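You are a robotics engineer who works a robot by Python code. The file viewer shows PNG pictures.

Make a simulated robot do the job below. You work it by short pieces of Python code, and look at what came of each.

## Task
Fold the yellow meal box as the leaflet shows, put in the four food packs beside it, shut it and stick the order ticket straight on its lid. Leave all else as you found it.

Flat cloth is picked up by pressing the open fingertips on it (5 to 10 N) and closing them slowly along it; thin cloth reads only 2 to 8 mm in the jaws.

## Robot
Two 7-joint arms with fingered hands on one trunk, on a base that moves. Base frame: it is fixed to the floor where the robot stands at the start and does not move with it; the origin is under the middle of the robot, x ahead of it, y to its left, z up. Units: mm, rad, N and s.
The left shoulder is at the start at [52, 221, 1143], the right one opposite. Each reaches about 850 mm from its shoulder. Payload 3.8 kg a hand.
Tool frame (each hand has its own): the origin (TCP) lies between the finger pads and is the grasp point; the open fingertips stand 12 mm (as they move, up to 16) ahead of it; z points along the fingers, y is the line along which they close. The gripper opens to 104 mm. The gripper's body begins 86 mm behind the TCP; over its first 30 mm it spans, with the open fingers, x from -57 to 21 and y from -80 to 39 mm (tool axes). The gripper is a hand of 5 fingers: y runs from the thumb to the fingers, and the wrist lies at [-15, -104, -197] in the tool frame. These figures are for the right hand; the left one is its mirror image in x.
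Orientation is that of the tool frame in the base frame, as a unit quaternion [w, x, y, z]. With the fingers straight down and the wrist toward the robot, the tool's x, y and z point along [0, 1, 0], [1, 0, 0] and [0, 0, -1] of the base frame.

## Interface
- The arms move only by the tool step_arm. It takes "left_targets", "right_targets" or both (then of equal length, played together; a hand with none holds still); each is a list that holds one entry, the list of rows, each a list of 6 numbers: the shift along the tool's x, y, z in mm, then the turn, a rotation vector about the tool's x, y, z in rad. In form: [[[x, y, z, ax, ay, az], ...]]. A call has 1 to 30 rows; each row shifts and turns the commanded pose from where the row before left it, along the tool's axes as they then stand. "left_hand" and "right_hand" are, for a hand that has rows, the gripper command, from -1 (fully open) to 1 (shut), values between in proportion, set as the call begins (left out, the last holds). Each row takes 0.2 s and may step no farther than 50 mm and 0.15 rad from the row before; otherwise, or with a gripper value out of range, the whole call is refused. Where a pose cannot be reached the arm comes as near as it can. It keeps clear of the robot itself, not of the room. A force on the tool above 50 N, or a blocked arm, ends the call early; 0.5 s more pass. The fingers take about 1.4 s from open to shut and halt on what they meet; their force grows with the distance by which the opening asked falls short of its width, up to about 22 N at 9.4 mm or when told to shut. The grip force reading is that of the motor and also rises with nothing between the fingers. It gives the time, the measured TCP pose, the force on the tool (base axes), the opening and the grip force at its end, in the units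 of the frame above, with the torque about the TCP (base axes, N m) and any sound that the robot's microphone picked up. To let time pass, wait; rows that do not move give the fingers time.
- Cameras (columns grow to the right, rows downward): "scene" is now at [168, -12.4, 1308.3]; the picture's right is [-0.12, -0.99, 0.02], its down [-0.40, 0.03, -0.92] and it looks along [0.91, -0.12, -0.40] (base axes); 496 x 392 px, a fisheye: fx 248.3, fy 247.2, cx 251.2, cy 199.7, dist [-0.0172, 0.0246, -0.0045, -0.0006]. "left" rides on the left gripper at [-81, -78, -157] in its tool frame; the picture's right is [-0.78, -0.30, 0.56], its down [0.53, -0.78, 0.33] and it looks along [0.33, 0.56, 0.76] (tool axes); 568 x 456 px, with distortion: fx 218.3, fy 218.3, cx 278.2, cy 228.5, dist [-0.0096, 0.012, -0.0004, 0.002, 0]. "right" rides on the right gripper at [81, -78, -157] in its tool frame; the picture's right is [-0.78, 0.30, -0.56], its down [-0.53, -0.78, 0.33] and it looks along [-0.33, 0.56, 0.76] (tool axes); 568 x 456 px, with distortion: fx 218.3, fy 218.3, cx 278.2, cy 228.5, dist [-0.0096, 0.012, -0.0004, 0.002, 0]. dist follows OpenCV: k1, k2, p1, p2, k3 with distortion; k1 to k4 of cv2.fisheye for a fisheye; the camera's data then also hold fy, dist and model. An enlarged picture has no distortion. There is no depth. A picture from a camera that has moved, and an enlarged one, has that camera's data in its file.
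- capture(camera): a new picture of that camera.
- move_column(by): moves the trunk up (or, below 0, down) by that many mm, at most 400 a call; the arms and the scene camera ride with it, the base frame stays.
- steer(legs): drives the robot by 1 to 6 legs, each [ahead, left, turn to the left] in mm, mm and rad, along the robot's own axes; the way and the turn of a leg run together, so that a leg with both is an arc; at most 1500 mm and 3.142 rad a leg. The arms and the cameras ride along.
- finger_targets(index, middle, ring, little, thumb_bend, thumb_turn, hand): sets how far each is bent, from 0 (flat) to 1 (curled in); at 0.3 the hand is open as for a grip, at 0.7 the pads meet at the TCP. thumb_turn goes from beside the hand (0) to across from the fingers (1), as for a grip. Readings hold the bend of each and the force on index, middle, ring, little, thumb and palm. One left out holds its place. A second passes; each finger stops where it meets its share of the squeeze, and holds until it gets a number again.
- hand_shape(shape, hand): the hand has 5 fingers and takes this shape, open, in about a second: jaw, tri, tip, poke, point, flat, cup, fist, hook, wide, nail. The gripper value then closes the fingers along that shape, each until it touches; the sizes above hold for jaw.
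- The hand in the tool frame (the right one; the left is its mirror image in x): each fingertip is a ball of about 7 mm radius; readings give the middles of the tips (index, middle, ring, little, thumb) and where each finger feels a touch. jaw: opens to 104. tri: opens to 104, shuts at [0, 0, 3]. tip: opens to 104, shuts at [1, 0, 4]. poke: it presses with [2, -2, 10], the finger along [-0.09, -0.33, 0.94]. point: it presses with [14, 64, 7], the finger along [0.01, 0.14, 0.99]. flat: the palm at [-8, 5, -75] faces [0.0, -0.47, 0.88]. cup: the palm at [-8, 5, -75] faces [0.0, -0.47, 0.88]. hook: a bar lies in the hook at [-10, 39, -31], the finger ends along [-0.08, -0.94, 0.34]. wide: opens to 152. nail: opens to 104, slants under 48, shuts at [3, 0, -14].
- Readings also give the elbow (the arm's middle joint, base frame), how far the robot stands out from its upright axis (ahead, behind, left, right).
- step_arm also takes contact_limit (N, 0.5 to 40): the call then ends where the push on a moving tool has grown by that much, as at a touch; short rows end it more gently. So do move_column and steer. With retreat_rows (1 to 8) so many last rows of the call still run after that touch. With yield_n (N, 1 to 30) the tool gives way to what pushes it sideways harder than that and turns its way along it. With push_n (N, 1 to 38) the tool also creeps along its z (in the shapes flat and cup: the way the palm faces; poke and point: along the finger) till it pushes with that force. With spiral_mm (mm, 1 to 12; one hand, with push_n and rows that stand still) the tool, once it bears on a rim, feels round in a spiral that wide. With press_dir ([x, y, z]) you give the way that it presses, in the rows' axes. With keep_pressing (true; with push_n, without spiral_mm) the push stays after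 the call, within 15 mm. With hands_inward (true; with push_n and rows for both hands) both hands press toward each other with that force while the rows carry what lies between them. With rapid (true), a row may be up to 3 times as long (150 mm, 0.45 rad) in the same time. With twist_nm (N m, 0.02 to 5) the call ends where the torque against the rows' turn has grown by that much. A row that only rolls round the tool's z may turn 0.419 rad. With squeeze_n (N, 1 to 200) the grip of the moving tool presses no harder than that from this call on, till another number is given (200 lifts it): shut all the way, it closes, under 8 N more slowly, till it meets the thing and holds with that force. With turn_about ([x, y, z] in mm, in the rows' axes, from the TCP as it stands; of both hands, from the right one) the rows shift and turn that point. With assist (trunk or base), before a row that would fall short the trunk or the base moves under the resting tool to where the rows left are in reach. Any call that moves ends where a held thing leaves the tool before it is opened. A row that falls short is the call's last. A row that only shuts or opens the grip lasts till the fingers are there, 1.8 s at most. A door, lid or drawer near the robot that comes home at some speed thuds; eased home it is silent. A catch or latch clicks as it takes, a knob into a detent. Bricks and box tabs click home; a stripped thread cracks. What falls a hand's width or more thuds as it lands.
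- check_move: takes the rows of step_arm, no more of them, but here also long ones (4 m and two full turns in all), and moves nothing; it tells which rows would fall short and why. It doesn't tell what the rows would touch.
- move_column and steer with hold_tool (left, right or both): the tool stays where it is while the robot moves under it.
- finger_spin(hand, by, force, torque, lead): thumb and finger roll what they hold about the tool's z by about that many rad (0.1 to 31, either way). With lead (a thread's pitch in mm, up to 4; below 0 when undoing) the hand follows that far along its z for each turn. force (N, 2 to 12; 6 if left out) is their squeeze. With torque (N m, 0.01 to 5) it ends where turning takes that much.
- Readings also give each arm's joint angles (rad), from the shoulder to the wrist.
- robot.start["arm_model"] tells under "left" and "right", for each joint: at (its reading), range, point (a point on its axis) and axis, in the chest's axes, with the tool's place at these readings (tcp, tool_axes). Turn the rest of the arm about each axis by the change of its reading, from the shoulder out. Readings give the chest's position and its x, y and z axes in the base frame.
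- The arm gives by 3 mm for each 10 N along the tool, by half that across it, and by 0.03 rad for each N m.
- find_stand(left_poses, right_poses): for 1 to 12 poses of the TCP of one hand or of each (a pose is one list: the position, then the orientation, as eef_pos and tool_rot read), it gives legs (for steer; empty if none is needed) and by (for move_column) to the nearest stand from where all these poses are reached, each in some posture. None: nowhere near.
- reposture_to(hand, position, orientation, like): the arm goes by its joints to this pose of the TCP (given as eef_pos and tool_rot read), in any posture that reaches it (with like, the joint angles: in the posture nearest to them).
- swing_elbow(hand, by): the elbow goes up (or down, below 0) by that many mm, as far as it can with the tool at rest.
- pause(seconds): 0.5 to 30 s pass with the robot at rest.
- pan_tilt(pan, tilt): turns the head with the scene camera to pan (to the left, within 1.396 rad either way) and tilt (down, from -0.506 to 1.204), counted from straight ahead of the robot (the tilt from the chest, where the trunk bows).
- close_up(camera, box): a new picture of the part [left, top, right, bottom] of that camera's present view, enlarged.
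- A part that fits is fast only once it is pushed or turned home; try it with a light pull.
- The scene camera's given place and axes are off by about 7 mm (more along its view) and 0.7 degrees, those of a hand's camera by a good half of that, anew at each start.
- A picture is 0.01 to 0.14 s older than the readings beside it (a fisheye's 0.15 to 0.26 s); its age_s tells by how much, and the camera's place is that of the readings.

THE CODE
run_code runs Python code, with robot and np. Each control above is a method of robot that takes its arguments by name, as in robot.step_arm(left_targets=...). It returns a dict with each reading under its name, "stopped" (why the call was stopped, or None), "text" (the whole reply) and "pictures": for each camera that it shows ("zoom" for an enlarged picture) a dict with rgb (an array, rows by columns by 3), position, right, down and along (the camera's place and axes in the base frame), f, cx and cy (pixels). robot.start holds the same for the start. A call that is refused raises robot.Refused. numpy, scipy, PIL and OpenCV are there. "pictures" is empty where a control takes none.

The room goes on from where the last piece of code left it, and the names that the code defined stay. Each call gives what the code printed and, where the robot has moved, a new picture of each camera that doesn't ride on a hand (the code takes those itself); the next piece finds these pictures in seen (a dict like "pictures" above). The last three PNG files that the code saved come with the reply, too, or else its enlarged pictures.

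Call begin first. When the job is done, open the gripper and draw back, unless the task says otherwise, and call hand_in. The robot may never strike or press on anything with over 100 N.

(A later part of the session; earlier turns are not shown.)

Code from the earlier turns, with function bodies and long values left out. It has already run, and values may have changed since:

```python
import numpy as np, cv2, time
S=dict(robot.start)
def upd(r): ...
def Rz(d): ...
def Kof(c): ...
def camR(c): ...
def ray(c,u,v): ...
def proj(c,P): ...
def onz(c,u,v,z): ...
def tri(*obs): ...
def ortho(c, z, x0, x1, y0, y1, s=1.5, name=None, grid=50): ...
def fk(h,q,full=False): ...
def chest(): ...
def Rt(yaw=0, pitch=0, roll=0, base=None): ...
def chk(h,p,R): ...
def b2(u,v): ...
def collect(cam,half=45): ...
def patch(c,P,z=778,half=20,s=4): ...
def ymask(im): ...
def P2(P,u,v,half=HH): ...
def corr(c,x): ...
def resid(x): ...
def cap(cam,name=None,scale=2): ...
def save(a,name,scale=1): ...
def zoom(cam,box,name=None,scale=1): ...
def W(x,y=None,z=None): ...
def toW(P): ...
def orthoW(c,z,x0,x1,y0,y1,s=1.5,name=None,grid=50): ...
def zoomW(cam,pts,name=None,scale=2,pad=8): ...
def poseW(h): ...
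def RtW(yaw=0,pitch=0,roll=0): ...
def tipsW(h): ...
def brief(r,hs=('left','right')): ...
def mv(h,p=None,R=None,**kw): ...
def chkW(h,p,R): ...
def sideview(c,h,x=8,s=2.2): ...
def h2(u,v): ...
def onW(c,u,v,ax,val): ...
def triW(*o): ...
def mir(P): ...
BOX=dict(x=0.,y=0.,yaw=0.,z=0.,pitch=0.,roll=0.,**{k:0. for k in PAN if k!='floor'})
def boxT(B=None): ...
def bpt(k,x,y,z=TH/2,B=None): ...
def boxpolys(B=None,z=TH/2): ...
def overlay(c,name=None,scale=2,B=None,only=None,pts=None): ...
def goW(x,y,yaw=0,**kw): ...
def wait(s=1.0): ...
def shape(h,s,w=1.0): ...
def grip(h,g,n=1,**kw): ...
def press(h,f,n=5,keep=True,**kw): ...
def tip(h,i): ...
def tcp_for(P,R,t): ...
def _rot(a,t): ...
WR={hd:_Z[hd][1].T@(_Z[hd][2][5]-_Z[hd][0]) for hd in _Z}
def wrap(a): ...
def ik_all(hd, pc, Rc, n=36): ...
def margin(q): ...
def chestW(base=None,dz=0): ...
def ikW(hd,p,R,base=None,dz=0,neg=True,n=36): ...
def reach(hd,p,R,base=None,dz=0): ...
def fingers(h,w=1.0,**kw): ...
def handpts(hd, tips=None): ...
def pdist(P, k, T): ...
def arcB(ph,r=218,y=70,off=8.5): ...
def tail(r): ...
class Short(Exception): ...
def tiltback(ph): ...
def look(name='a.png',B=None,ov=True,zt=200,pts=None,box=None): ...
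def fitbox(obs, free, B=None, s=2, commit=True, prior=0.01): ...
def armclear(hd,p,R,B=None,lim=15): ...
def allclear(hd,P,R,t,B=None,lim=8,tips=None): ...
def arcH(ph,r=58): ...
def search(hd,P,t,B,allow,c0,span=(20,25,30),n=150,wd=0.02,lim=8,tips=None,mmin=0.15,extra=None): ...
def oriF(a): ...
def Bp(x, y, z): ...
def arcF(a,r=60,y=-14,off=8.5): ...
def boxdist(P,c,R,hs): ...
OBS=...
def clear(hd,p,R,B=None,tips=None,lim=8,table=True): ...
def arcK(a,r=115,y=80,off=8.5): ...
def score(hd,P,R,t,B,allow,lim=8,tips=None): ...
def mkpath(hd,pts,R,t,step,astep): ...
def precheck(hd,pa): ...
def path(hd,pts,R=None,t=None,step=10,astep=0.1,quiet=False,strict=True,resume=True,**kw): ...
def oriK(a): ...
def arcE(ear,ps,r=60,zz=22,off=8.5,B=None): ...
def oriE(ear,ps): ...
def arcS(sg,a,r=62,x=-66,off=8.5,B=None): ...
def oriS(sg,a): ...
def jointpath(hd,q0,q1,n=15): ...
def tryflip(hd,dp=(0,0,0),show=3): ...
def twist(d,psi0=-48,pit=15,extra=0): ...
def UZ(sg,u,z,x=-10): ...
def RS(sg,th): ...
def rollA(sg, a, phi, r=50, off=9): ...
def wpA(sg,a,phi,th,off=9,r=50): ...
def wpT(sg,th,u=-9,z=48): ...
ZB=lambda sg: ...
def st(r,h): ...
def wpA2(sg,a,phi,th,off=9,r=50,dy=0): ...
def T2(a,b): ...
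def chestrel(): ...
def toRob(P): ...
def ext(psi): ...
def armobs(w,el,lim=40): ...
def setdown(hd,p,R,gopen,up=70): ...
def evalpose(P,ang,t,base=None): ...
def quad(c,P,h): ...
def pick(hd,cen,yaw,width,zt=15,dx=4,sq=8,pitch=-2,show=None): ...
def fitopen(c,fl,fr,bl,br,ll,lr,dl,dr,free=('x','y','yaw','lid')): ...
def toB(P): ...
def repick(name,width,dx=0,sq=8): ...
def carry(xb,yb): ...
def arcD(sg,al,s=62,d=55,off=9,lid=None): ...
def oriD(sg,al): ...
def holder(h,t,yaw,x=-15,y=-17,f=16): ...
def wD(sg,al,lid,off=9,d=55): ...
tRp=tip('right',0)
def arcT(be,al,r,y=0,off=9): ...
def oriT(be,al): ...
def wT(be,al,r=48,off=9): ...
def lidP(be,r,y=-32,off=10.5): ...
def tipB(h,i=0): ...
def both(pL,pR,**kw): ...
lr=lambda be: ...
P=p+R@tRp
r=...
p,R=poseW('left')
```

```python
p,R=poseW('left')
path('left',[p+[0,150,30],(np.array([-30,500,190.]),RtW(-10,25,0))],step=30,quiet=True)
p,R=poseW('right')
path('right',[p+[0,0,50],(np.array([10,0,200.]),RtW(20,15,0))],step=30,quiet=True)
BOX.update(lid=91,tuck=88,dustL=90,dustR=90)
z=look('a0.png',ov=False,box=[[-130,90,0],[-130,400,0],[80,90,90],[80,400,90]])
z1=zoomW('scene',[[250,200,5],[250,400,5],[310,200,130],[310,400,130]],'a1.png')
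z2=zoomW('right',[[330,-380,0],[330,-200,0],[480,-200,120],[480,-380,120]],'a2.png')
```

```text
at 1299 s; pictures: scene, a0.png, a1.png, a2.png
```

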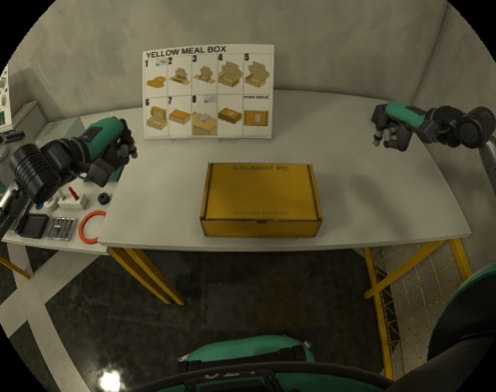

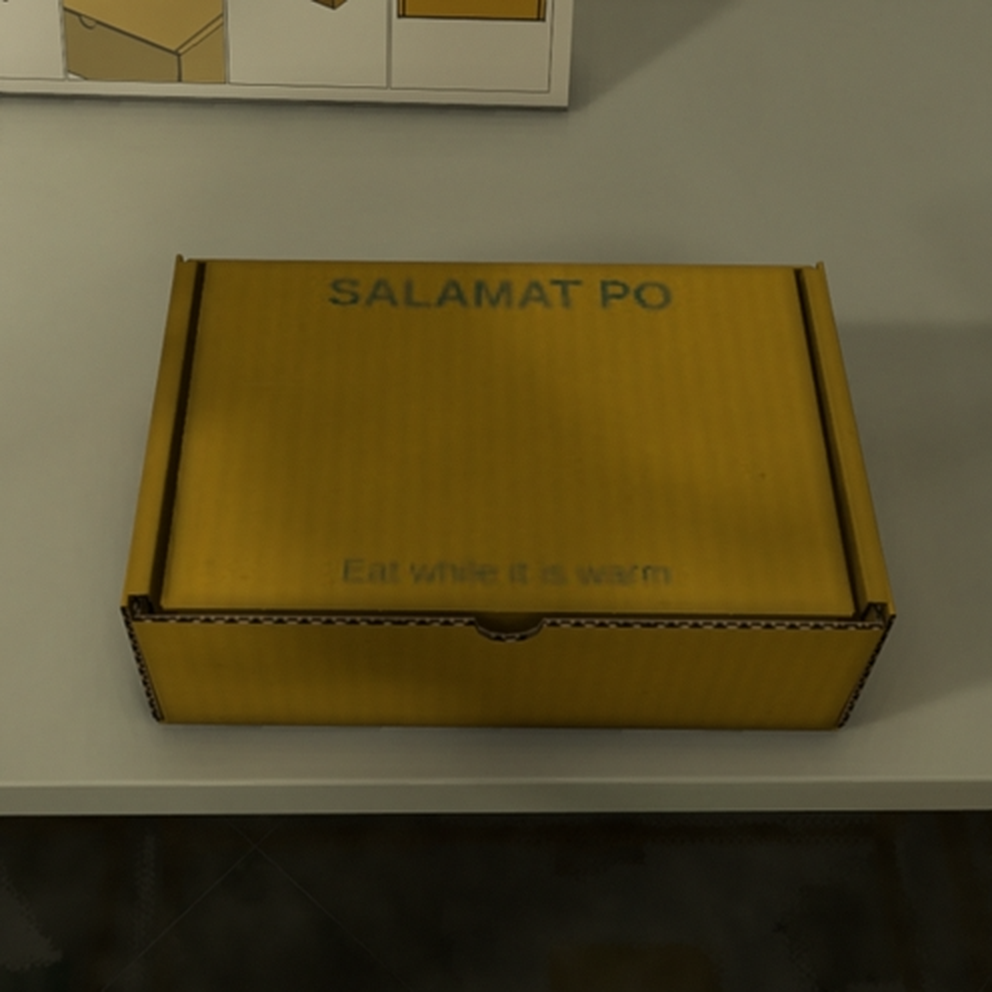

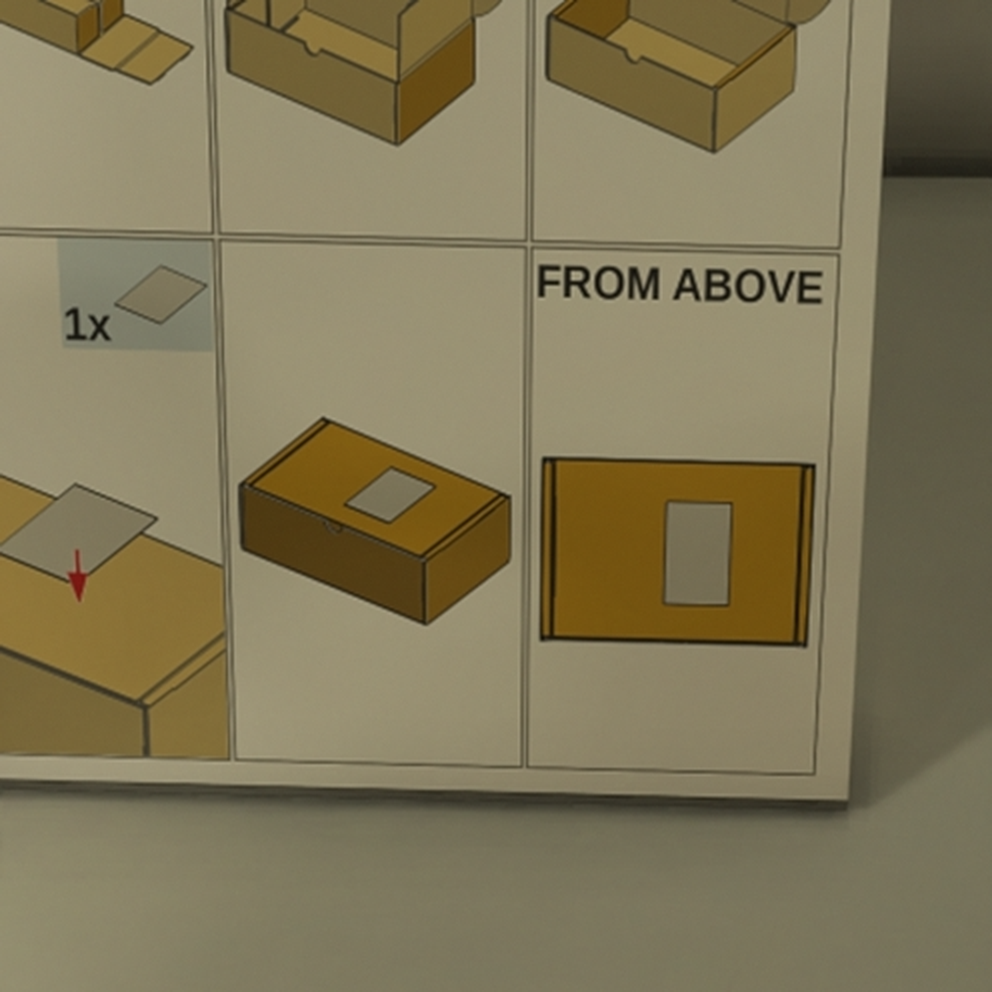

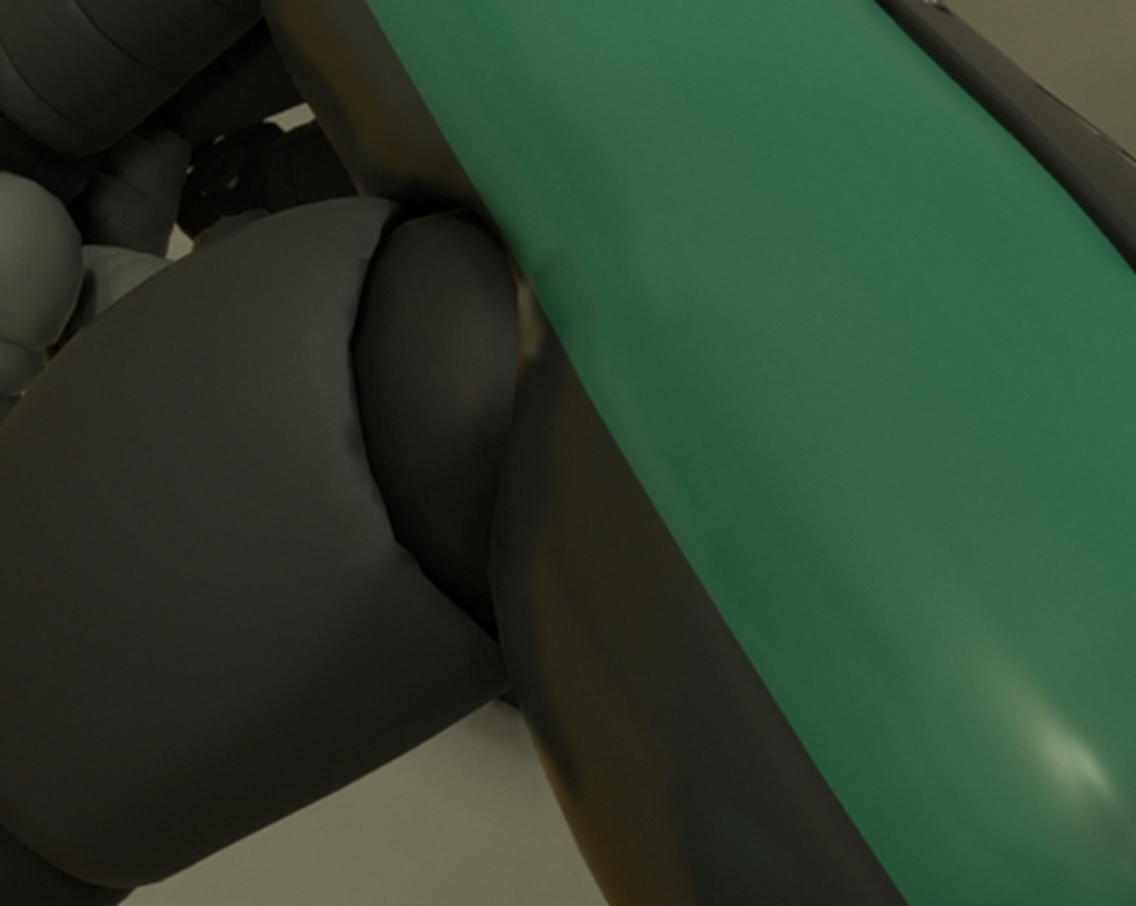

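```python
print({k:v for k,v in S.items() if 'elbow' in k or 'stand' in k})
print(toW(np.array(S['right_elbow'])),toW(np.array(S['left_elbow'])))
print(OBS.keys() if isinstance(OBS,dict) else type(OBS))
```

```text
{'left_elbow': [353.8, 687.9, 1031.1], 'right_elbow': [265.5, -257.4, 1001.4], 'stands out': [547.0, 367.0, 548.0, 548.0]}
[-394.925 -200.802  222.1  ] [-453.792  746.786  251.8  ]
dict_keys(['leaflet', 'leaffoot', 'printer', 'wallR', 'wallB', 'strut'])
at 1299 s; pictures: none, as the robot has not moved
```

```python
goW(-390,125,0)
upd(robot.pan_tilt(pan=-0.55,tilt=0.55)); wait(0.5)
print(poseW('right')[0],poseW('left')[0])
z2=zoomW('scene',[[330,-380,0],[330,-200,0],[480,-200,120],[480,-380,120]],'a0.png')
cap('right','a1.png')
```

```text
base [-402.2  111.9] -0.0 None []
[  64.26  -230.993  200.   ] [112.728 267.286 190.1  ]
at 1303 s; pictures: scene, a0.png, a1.png
```

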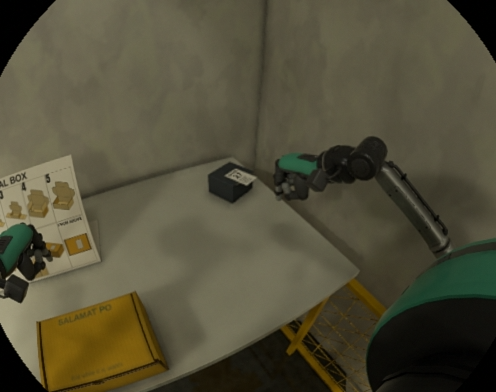

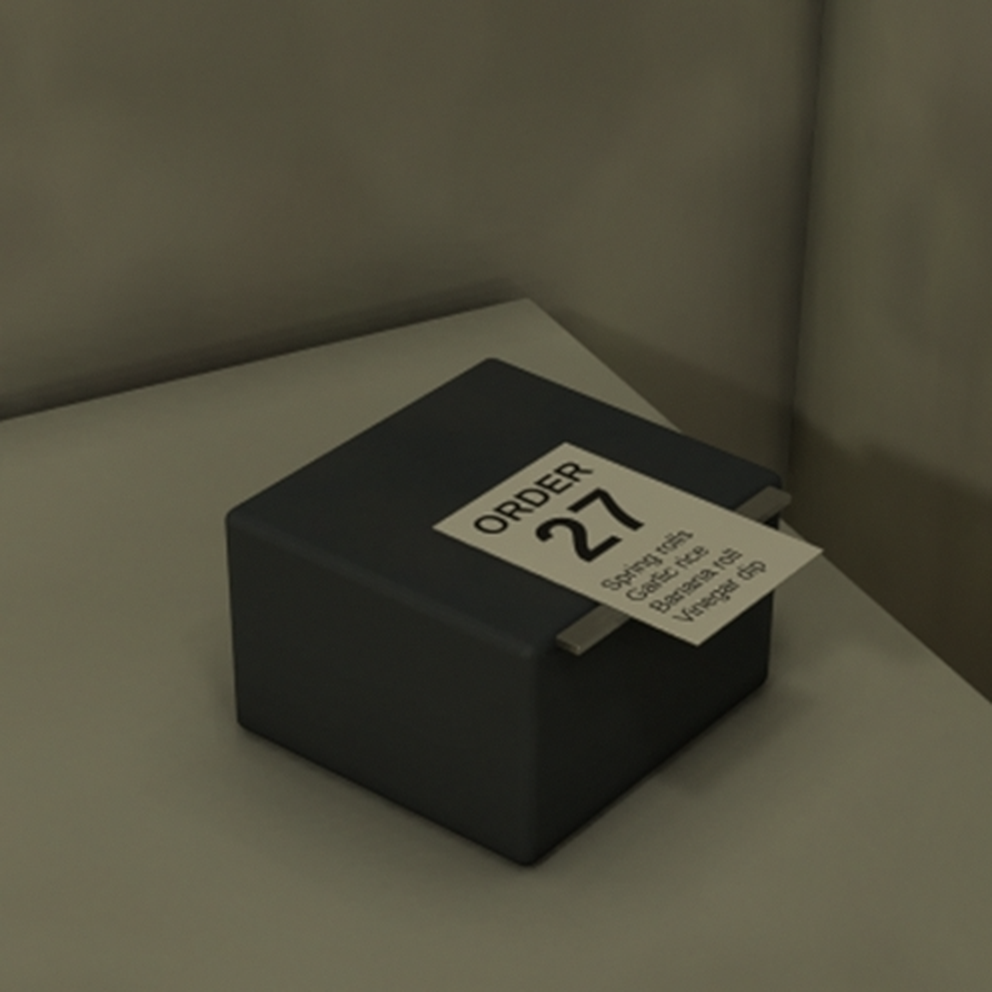

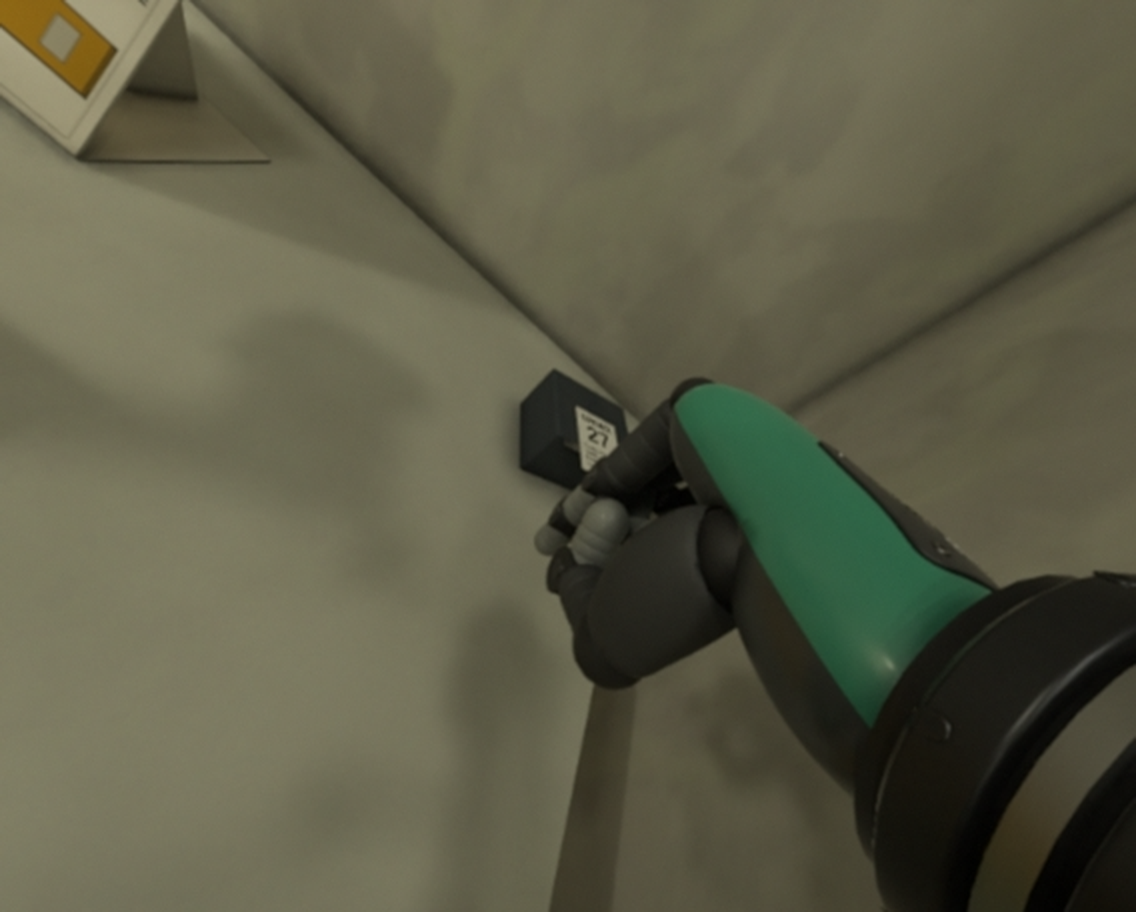

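```python
zT=z2
bot=[onW(zT,*h2(u,v),2,0) for u,v in [(237,724),(528,868),(769,684)]]; print(np.round(bot,1),np.linalg.norm(bot[0]-bot[1]),np.linalg.norm(bot[1]-bot[2]))
for h in (70,75,80,85,90):
    print(h,np.round([onW(zT,*h2(u,v),2,h)[:2] for u,v in [(226,513),(535,650),(785,478),(490,357)]]).tolist())
    quad(zT,[(699,645),(824,550),(567,442),(432,527)],h)
print(WR); print(OBS['printer'],OBS['wallR'])
```

```text
[[ 407.6 -201.2    0. ]
 [ 309.2 -245.6    0. ]
 [ 355.4 -352.3    0. ]] 107.88839769472307 116.29039965500384
70 [[411.0, -203.0], [313.0, -249.0], [359.0, -355.0], [459.0, -310.0]]
centre [ 350.1 -297.9   70. ] e 61.2 -65.8 f 91.4 24.1
75 [[403.0, -200.0], [307.0, -245.0], [352.0, -350.0], [451.0, -306.0]]
centre [ 343.3 -293.9   75. ] e 60.5 -65.8 f 90.4 24.1
80 [[396.0, -197.0], [300.0, -242.0], [345.0, -345.0], [443.0, -302.0]]
centre [ 336.4 -289.9   80. ] e 59.8 -65.8 f 89.4 24.1
85 [[388.0, -194.0], [294.0, -238.0], [338.0, -341.0], [435.0, -298.0]]
centre [ 329.6 -285.9   85. ] e 59.1 -65.8 f 88.3 24.1
90 [[381.0, -191.0], [287.0, -235.0], [331.0, -336.0], [427.0, -294.0]]
centre [ 322.7 -281.8   90. ] e 58.4 -65.8 f 87.3 24.1
{'left': array([  14.9  , -104.427, -197.255]), 'right': array([ -14.905, -104.372, -197.208])}
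(array([ 410., -290.,   50.]), array([[ 0.906, -0.423,  0.   ],
       [ 0.423,  0.906,  0.   ],
       [ 0.   ,  0.   ,  1.   ]]), array([70., 60., 50.])) (array([   0., -600.,    0.]), array([[1., 0., 0.],
       [0., 1., 0.],
       [0., 0., 1.]]), array([1500.,   90., 1500.]))
at 1303 s; pictures: none, as the robot has not moved
```

```python
TK=dict(c=np.array([340,-292,77.5]),a=24.1)
def tkP(u,v,w): return TK['c']+Rz(TK['a'])@np.array([u,v,w],float)
OBS['printer']=(np.array([382,-276,37.5]),Rz(24.1),np.array([56,60,37.5]))
Pg=tkP(-33,0,0); print(Pg)
for base in [(-402,112,0),(-340,110,0),(-330,110,-15),(-335,110,-30),(-340,160,-15)]:
  for yaw in (24,10,0):
    for dz in (0,-60):
      R=RtW(yaw,64,0); print(base,yaw,dz,reach('right',Pg-R@[0,0,3],R,base,dz))
print(S['stands out'])
```

```text
[ 309.876 -305.475   77.5  ]
(-402, 112, 0) 24 0 D=630 wrist=[ 110. -411.   71.] none
(-402, 112, 0) 24 -60 D=603 wrist=[ 110. -411.   71.] m=0.65 q=[ 0.8   0.51  0.14  0.69  2.19 -0.94 -1.85] el=[-174. -255.  134.]
(-402, 112, 0) 10 0 D=592 wrist=[  90. -359.   71.] m=0.72 q=[ 0.66  0.32  0.36  0.82  2.12 -0.74 -2.03] el=[-192. -209.  150.]
(-402, 112, 0) 10 -60 D=564 wrist=[  90. -359.   71.] m=0.78 q=[ 0.59  0.37  0.28  1.07  2.04 -0.6  -1.77] el=[-209. -223.   85.]
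(-402, 112, 0) 0 0 D=572 wrist=[  84. -320.   71.] m=0.61 q=[ 0.57  0.21  0.39  1.    2.15 -0.52 -2.11] el=[-208. -181.  129.]
(-402, 112, 0) 0 -60 D=543 wrist=[  84. -320.   71.] m=1.10 q=[ 0.51  0.7  -0.27  1.22  0.61  0.25  0.13] el=[-241. -290.  112.]
(-340, 110, 0) 24 0 D=585 wrist=[ 110. -411.   71.] m=0.80 q=[ 0.55  0.4   0.42  0.89  2.04 -1.03 -1.85] el=[-159. -234.  143.]
(-340, 110, 0) 24 -60 D=556 wrist=[ 110. -411.   71.] m=0.81 q=[ 0.48  0.46  0.35  1.12  2.05 -0.91 -1.65] el=[-177. -249.   82.]
(-340, 110, 0) 10 0 D=546 wrist=[  90. -359.   71.] m=0.69 q=[ 0.36  0.33  0.35  1.19  2.18 -0.65 -1.91] el=[-203. -216.  115.]
(-340, 110, 0) 10 -60 D=515 wrist=[  90. -359.   71.] m=0.75 q=[ 0.31  0.43  0.29  1.38  2.12 -0.51 -1.68] el=[-217. -241.   62.]
(-340, 110, 0) 0 0 D=525 wrist=[  84. -320.   71.] m=0.64 q=[ 0.3   0.24  0.35  1.32  2.22 -0.44 -2.01] el=[-217. -191.  102.]
(-340, 110, 0) 0 -60 D=493 wrist=[  84. -320.   71.] m=1.01 q=[ 0.24  0.85 -0.2   1.5   1.14  0.29 -0.29] el=[-241. -326.  121.]
(-330, 110, -15) 24 0 D=617 wrist=[ 110. -411.   71.] m=0.43 q=[ 0.91  0.3  -0.07  0.46  2.27 -1.05 -2.05] el=[-152. -254.  197.]
(-330, 110, -15) 24 -60 D=590 wrist=[ 110. -411.   71.] m=0.72 q=[ 0.79  0.32  0.02  0.84  2.08 -0.92 -1.77] el=[-177. -254.  113.]
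(-330, 110, -15) 10 0 D=579 wrist=[  90. -359.   71.] m=0.63 q=[ 0.63  0.22  0.04  0.94  2.22 -0.67 -2.02] el=[-201. -221.  138.]
(-330, 110, -15) 10 -60 D=550 wrist=[  90. -359.   71.] m=0.68 q=[ 0.6   0.33 -0.07  1.17  2.18 -0.52 -1.79] el=[-218. -244.   80.]
(-330, 110, -15) 0 0 D=559 wrist=[  84. -320.   71.] m=0.56 q=[ 0.53  0.16  0.05  1.1   2.29 -0.45 -2.14] el=[-217. -197.  120.]
(-330, 110, -15) 0 -60 D=529 wrist=[  84. -320.   71.] m=0.99 q=[ 0.62  0.59 -0.51  1.3   0.66  0.23  0.06] el=[-243. -297.  104.]
(-335, 110, -30) 24 0 D=669 wrist=[ 110. -411.   71.] none
(-335, 110, -30) 24 -60 D=644 wrist=[ 110. -411.   71.] none
(-335, 110, -30) 10 0 D=631 wrist=[  90. -359.   71.] none
(-335, 110, -30) 10 -60 D=605 wrist=[  90. -359.   71.] m=0.47 q=[ 0.96  0.07 -0.32  0.67  2.35 -0.63 -2.05] el=[-206. -232.  136.]
(-335, 110, -30) 0 0 D=612 wrist=[  84. -320.   71.] m=0.35 q=[ 0.89 -0.05 -0.15  0.56  2.47 -0.59 -2.41] el=[-201. -199.  183.]
(-335, 110, -30) 0 -60 D=585 wrist=[  84. -320.   71.] m=0.44 q=[ 0.82  0.05 -0.32  0.89  2.42 -0.37 -2.16] el=[-226. -214.  107.]
(-340, 160, -15) 24 0 D=649 wrist=[ 110. -411.   71.] none
(-340, 160, -15) 24 -60 D=623 wrist=[ 110. -411.   71.] none
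(-340, 160, -15) 10 0 D=609 wrist=[  90. -359.   71.] m=0.57 q=[ 0.83  0.25  0.14  0.61  2.18 -0.84 -2.09] el=[-174. -193.  177.]
(-340, 160, -15) 10 -60 D=581 wrist=[  90. -359.   71.] m=0.72 q=[ 0.74  0.32  0.04  0.92  2.13 -0.68 -1.83] el=[-197. -202.  104.]
(-340, 160, -15) 0 0 D=587 wrist=[  84. -320.   71.] m=0.57 q=[ 0.68  0.17  0.19  0.87  2.17 -0.6  -2.12] el=[-196. -162.  144.]
(-340, 160, -15) 0 -60 D=558 wrist=[  84. -320.   71.] m=0.65 q=[ 0.63  0.25  0.07  1.11  2.07 -0.45 -1.83] el=[-213. -178.   80.]
[547.0, 349.0, 548.0, 548.0]
at 1303 s; pictures: none, as the robot has not moved
```

```python
p,R=poseW('left'); path('left',[p+[-70,40,0]],step=30,quiet=True)
goW(-338,112,0)
shape('right','tri',1.5)
for g in (0.3,0.6,1.0):
    grip('right',g,3,squeeze_n=5); wait(1.0); print(g,S['right_gripper_width'] if 'right_gripper_width' in S else '',S['right_fingertips'],S['right_finger forces'])
print([k for k in S if k.startswith('right')])
cap('right','a1.png'); print(poseW('right')[0])
```

```text
Traceback (most recent call last):
  File "code223", line 1, in <module>
    p,R=poseW('left'); path('left',[p+[-70,40,0]],step=30,quiet=True)
                       ~~~~^^^^^^^^^^^^^^^^^^^^^^^^^^^^^^^^^^^^^^^^^^
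  File "code66", line 17, in path
    if not tx.startswith('every row'): raise Short('precheck: '+tx)
                                       ^^^^^^^^^^^^^^^^^^^^^^^^^^^^
Short: precheck: left hand would fall short: row 3 (row 3: joint 4 at its end (1 is at the shoulder); short by 10.0 mm and 0.0 rad; the last pose is in reach with the trunk moved by 50.0 mm; with assist the robot looks for a place from which the rows are in reach)
at 1303 s; pictures: scene
```

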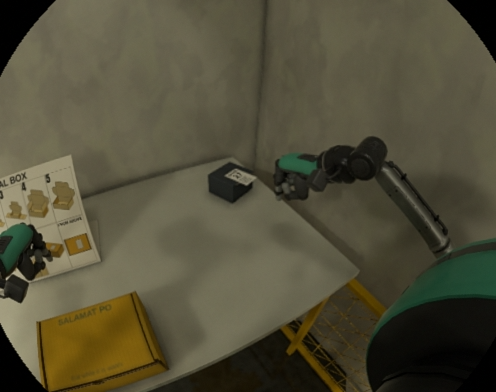

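```python
p,R=poseW('left'); path('left',[p+[-30,0,-10]],step=30,quiet=True)
goW(-338,112,0)
shape('right','tri',1.5)
for g in (0.3,0.6,1.0):
    grip('right',g,3,squeeze_n=5); wait(1.0); print(g,S['right_fingertips'],S['right_finger forces'])
print([k for k in S if k.startswith('right')])
cap('right','a1.png'); print(poseW('right')[0])
```

```text
base [-334.4  112.9] 0.1 None []
right tri [[9.8, 59.3, 4.2], [-9.2, 59.4, 3.5], [-24.7, -7.1, -55.1], [-35.6, -7.3, -61.9], [-0.1, -59.7, 2.3]]
0.3 [[9.3, 24.8, 4.4], [-10.0, 25.2, 3.3], [-24.7, -7.1, -55.1], [-35.6, -7.3, -61.9], [-0.6, -26.1, 3.1]] [0.1, 0.0, 0.1, 0.1, 0.0, 0.1]
0.6 [[8.7, 18.4, 4.1], [-9.2, 18.2, 4.5], [-24.7, -7.1, -55.1], [-35.6, -7.3, -61.9], [0.9, -17.7, 2.7]] [0.0, 0.1, 0.0, 0.0, 0.0, 0.1]
1.0 [[9.4, 3.5, 4.3], [-9.0, 2.4, 4.3], [-25.4, -5.9, -63.4], [-37.0, -5.8, -68.5], [-0.2, -5.9, 2.2]] [0.1, 0.1, 0.1, 0.1, 0.1, 0.0]
['right_eef_pos', 'right_tool_rot', 'right_contact_force', 'right_moment', 'right_width', 'right_grasp_force', 'right_shape', 'right_bend', 'right_finger forces', 'right_fingertips', 'right_joint angles', 'right_elbow', "right joints allow a turn about the tool's z of", 'right_mean force', 'right_still pressing with', 'right_touch', 'right hand out of reach, approached as far as the arm can']
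[ 129.125 -230.259  199.8  ]
at 1317 s; pictures: scene, a1.png
```

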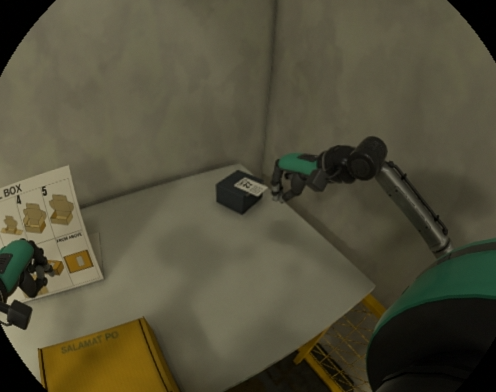

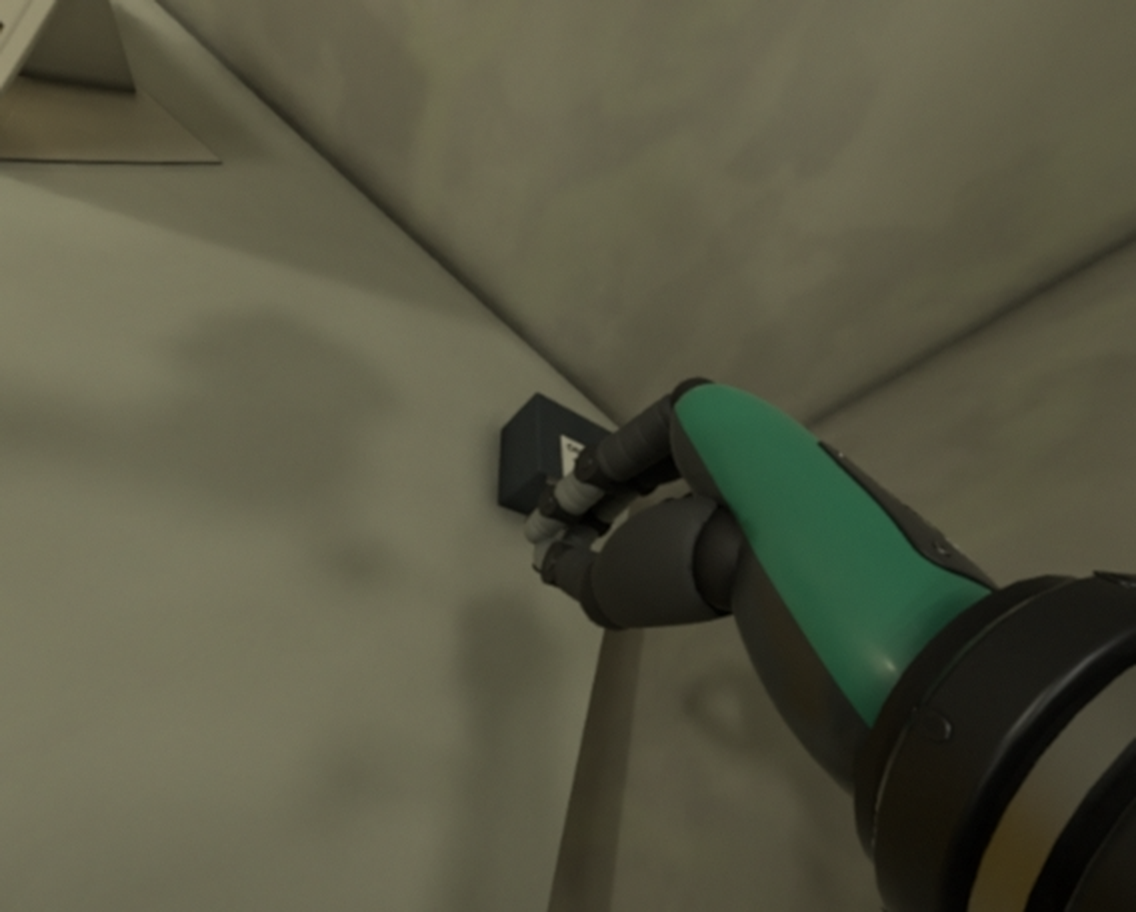

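```python
grip('right',0.2,3); wait(1.0); print(S['right_fingertips'])
Rg=RtW(24,64,0); tG=np.array([0,0,3.])
pre=tkP(-33-75,0,35)
print(allclear('right',pre,Rg,tG,lim=25),allclear('right',Pg,Rg,tG,lim=25))
p,R=poseW('right')
pts=[(np.array([170,-290,170.]),RtW(20,40,0)),(pre,Rg)]
print(precheck('right',mkpath('right',pts,None,tG,25,0.1)))
r=path('right',pts,t=tG,step=25); print('elbow',toW(np.array(S['right_elbow'])))
zs=zoomW('scene',[tkP(-55,-40,0),tkP(-55,40,0),tkP(55,40,0),tkP(55,-40,0)],'a0.png')
zr=zoomW('right',[tkP(-55,-50,-20),tkP(-55,50,-20),tkP(55,50,10),tkP(55,-50,10)],'a1.png')
cap('right','a2.png')
```

```text
[[8.9, 28.4, 4.5], [-8.8, 28.5, 3.6], [-25.3, -6.9, -55.3], [-35.8, -8.1, -61.8], [-0.6, -28.4, 2.8]]
{} {'printer/f0d': 15}
every row is in reach
t=1322.3 stopped=None []
 right pW=[ 238.5 -337.   114.3] z=[ 0.82  0.37 -0.43] y=[0.4  0.17 0.9 ] F=[-0.3  1.  -0.1] w=41.2 ff=[0.0, 0.1, 0.1, 0.0, 0.0, 0.0]
  pt [ 241.  -335.9  113. ] q [0.298, 0.428, 0.548, 1.232, 2.044, -1.052, -1.639]
elbow [-222.635 -242.98   124.1  ]
at 1322 s; pictures: scene, a0.png, a1.png, a2.png
```

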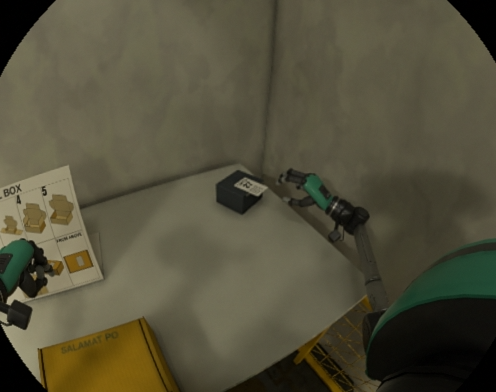

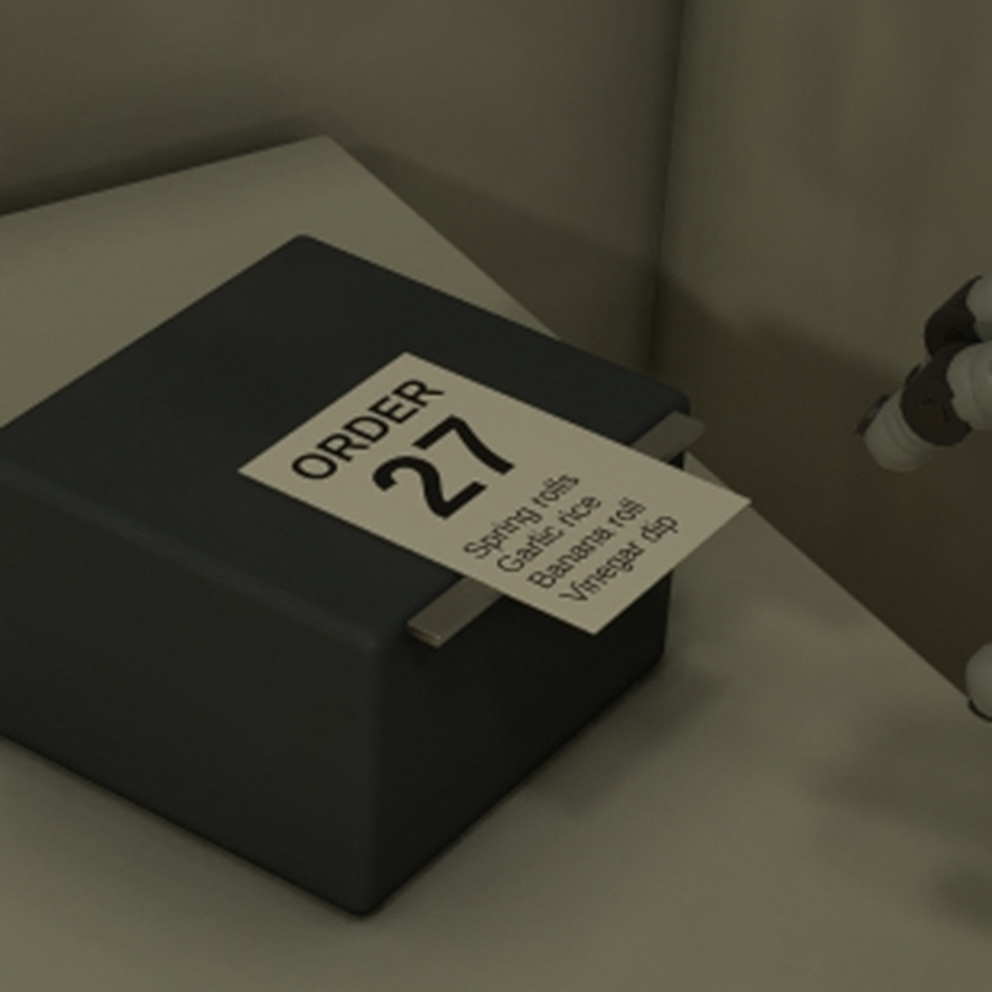

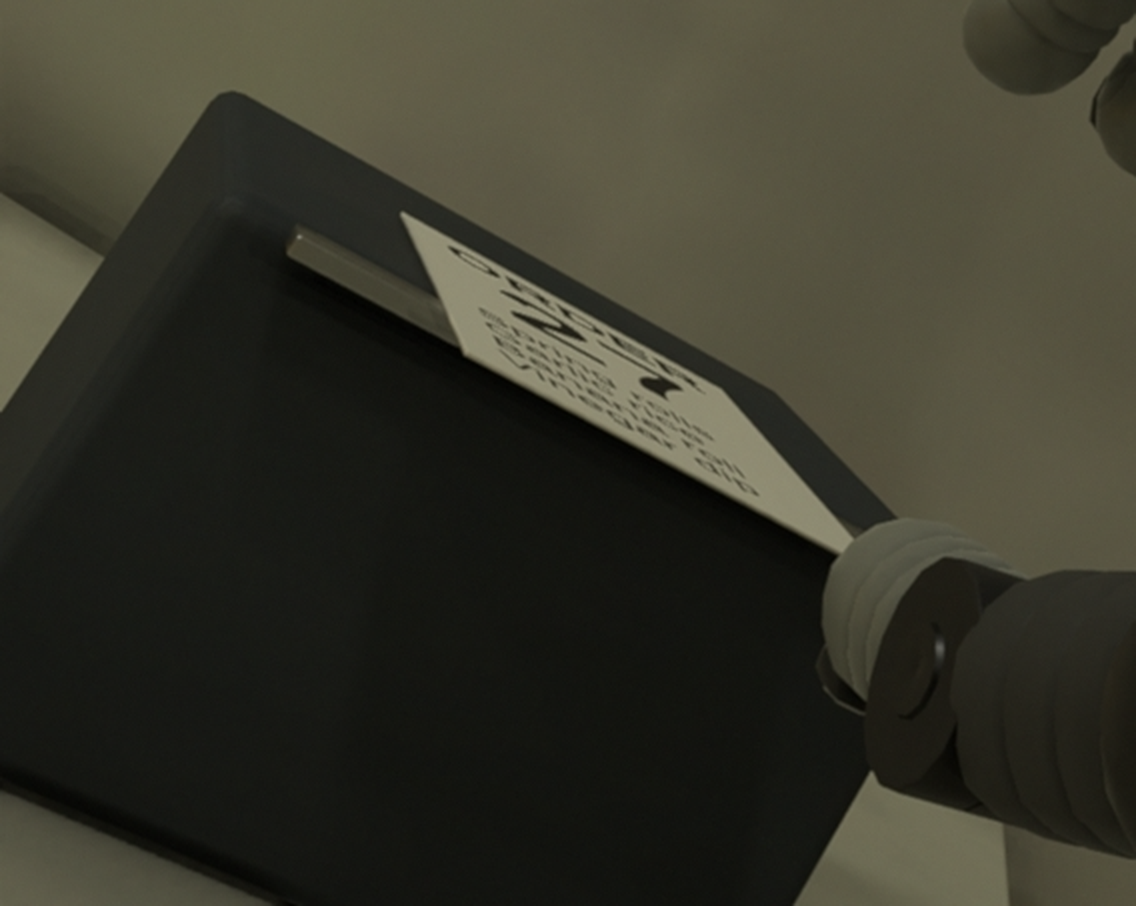

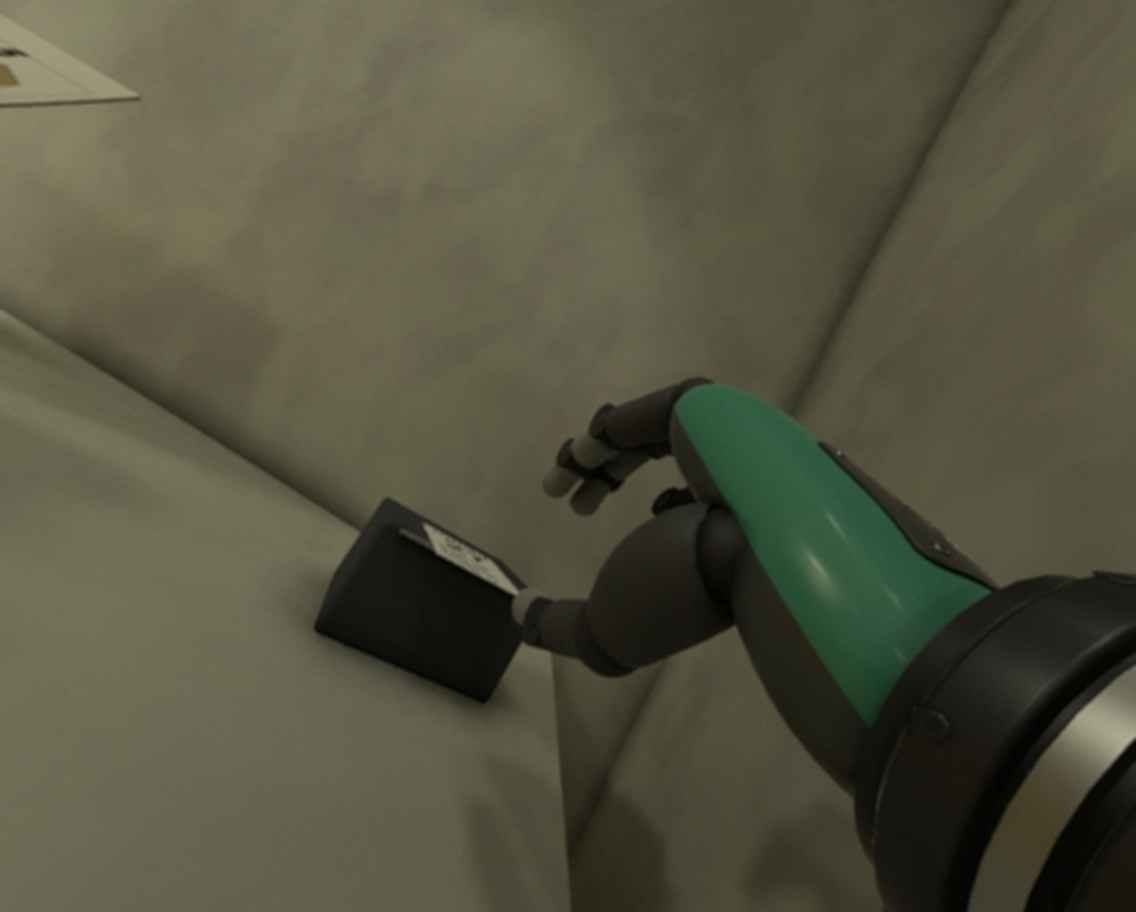

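```python
NL=T2((zs,594,635),(zr,466,355)); FL=T2((zs,238,469),(zr,401,212)); FR=T2((zs,405,352),(zr,718,388)); BAR=T2((zs,438,640),(zr,288,250))
print(NL,FL,FR,BAR)
for h in (74,75,76,77): quad(zs,[(594,635),(752,502),(405,352),(238,469)],h)
```

```text
(array([ 288.4, -283.9,   76.7]), [0.7, 0.7]) (array([ 370.5, -247.1,   77. ]), [0.2, 0.2]) (array([ 394.1, -301.1,   77.3]), [0.1, 0.1]) (array([ 302.9, -256.1,   74.3]), [0.0, 0.0])
centre [ 344.6 -294.6   74. ] e 60.2 -66.0 f 90.9 23.7
centre [ 343.4 -293.8   75. ] e 60.0 -66.0 f 90.7 23.7
centre [ 342.2 -292.9   76. ] e 59.9 -66.0 f 90.5 23.7
centre [ 341.  -292.1   77. ] e 59.8 -66.0 f 90.3 23.7
at 1322 s; pictures: none, as the robot has not moved
```

```python
TK=dict(c=np.array([341.2,-292.6,77.0]),a=23.8)
Rg=RtW(23.8,66,0); tG=np.array([0,-0.7,3.3]); Pg=tkP(-31,0,0)
r=path('right',[(tkP(-80,0,2),Rg)],t=tG,step=15,quiet=True)
r=path('right',[(Pg,Rg)],t=tG,step=5,contact_limit=3); st(r,'right')
grip('right',0.6,3); wait(1.0); print(S['right_fingertips'],S['right_finger forces'])
print(((tipsW('right')-TK['c'])@Rz(TK['a'])).round(1))
zs=zoomW('scene',[tkP(-75,-40,0),tkP(-75,40,0),tkP(55,40,0),tkP(55,-40,0)],'a0.png')
zr=zoomW('right',[tkP(-65,-50,-20),tkP(-65,50,-20),tkP(55,50,10),tkP(55,-50,10)],'a1.png')
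```

```text
t=1325.9 stopped=None []
 right pW=[ 310.6 -307.9   77.9] z=[ 0.83  0.37 -0.41] y=[0.37 0.17 0.91] F=[ 0.1 -0.1  0.9] w=41.2 ff=[0.0, 0.0, 0.0, 0.0, 0.0, 0.0]
  pt [ 313.1 -306.8   75.9] q [0.583, 0.374, 0.475, 0.84, 2.011, -1.084, -1.887]
t=1325.9 F [ 0.1 -0.1  0.9] ff [0.0, 0.0, 0.0, 0.0, 0.0, 0.0] y [28.4, 28.5, -6.9, -8.1, -28.4] None []
[[9.1, 16.7, 3.9], [-8.4, 18.2, 4.0], [-25.3, -6.9, -55.3], [-35.8, -7.5, -61.2], [-0.6, -17.0, 2.7]] [0.1, 0.0, 0.1, 0.1, 0.1, 0.1]
[[-23.7   7.5  15. ]
 [-23.  -10.   16.4]
 [-87.3 -27.1  17.9]
 [-92.9 -37.6  19.8]
 [-38.6  -2.4 -15.2]]
at 1328 s; pictures: scene, a0.png, a1.png
```

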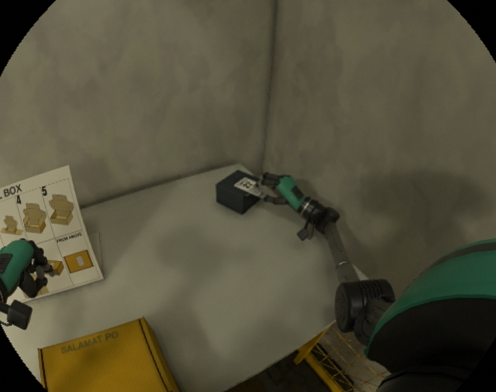

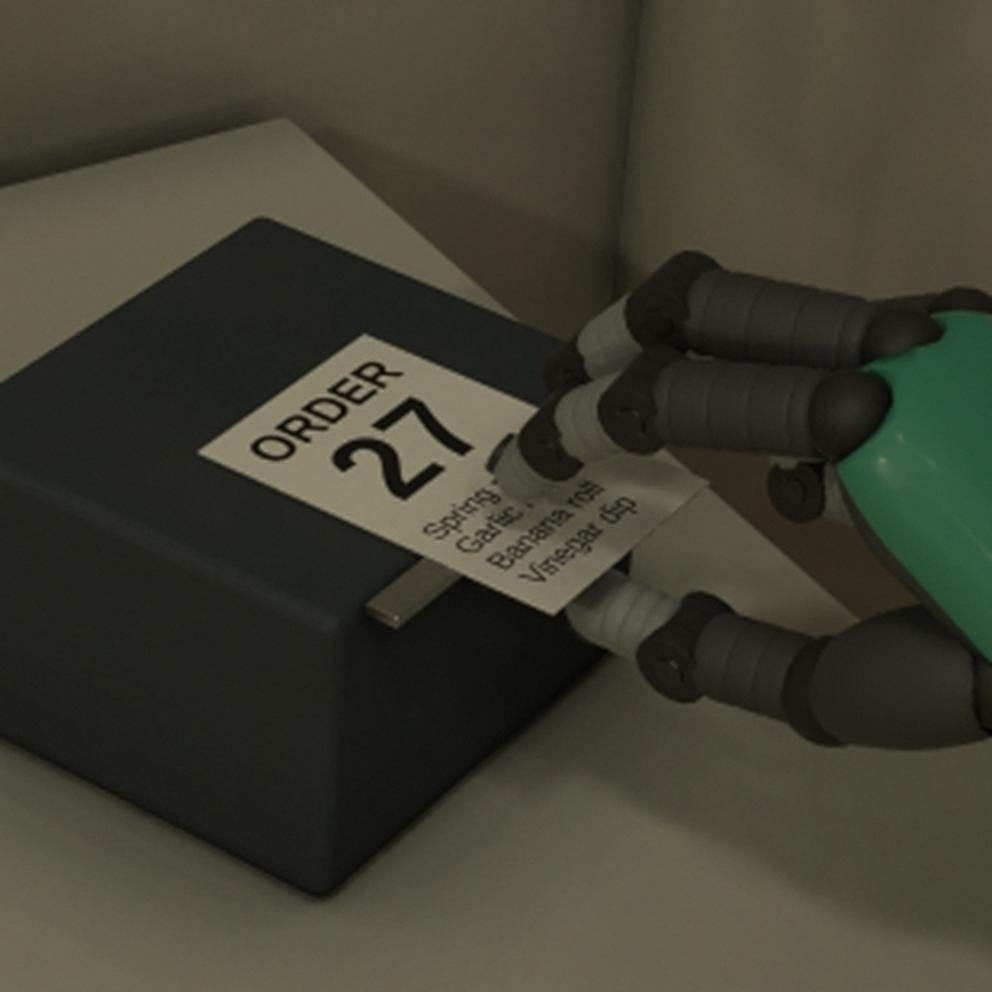

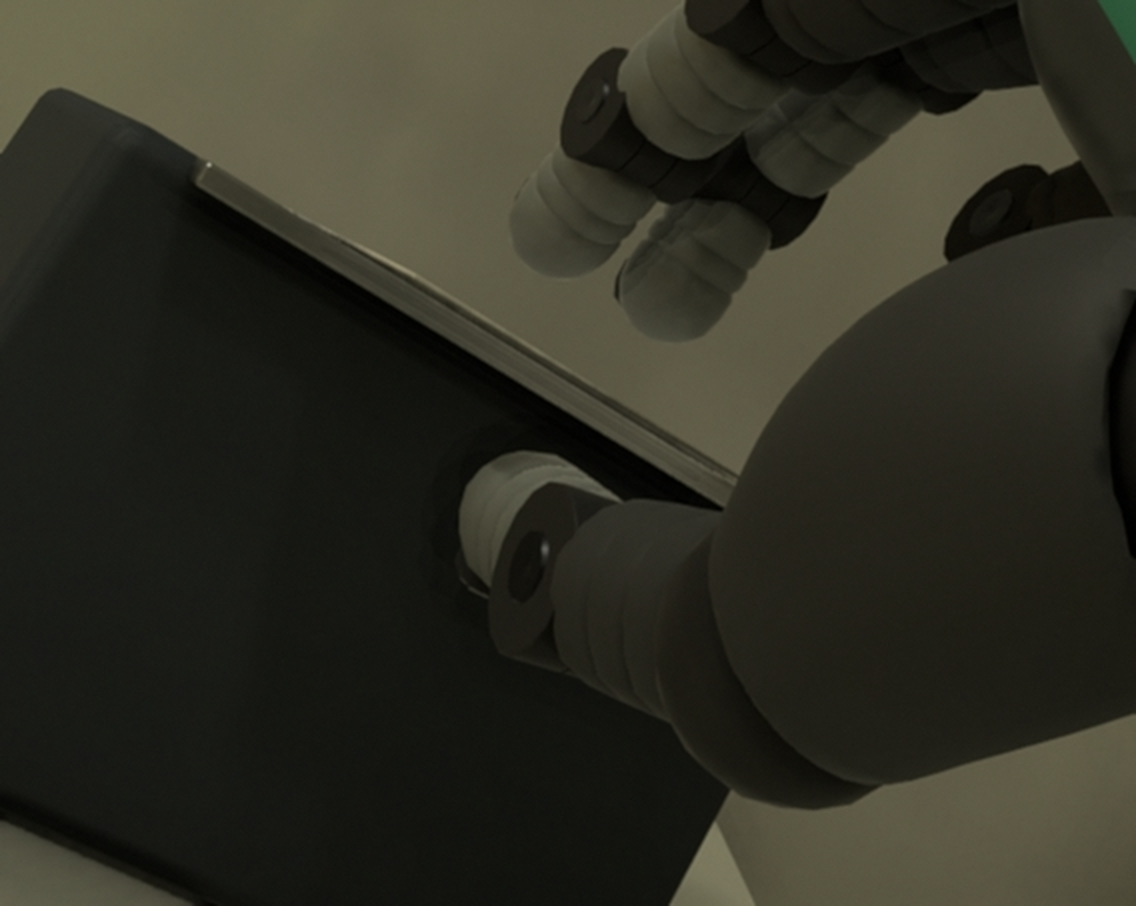

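```python
r=grip('right',1.0,4,squeeze_n=5); wait(1.5); st(r,'right'); print(S['right_fingertips'],S['right_finger forces'],S['right_touch'],S['right_width'])
print(((tipsW('right')-TK['c'])@Rz(TK['a'])).round(1))
zs=zoomW('scene',[tkP(-75,-40,0),tkP(-75,40,0),tkP(55,40,0),tkP(55,-40,0)],'a0.png')
zr=zoomW('right',[tkP(-65,-50,-20),tkP(-65,50,-20),tkP(55,50,10),tkP(55,-50,10)],'a1.png')
```

```text
t=1330.2 F [ 0.7 -0.4  2.5] ff [4.1, 2.9, 0.1, 0.0, 4.6, 0.1] y [4.5, 4.9, -5.4, -5.5, -9.7] None []
[[9.2, 4.5, 4.5], [-10.1, 4.9, 3.5], [-24.6, -5.4, -63.8], [-36.8, -5.5, -69.3], [0.1, -9.7, 2.0]] [4.1, 2.9, 0.1, 0.0, 4.6, 0.1] [[8.9, -0.2, 7.0], [-8.7, 1.7, 7.5], None, None, [0.0, -4.3, -3.8]] 0.2
[[ -29.     8.5    4.5]
 [ -29.7  -10.8    5.4]
 [ -95.3  -25.5   23.6]
 [-100.3  -37.7   25.8]
 [ -37.1   -0.7   -7.4]]
at 1332 s; pictures: scene, a0.png, a1.png
```

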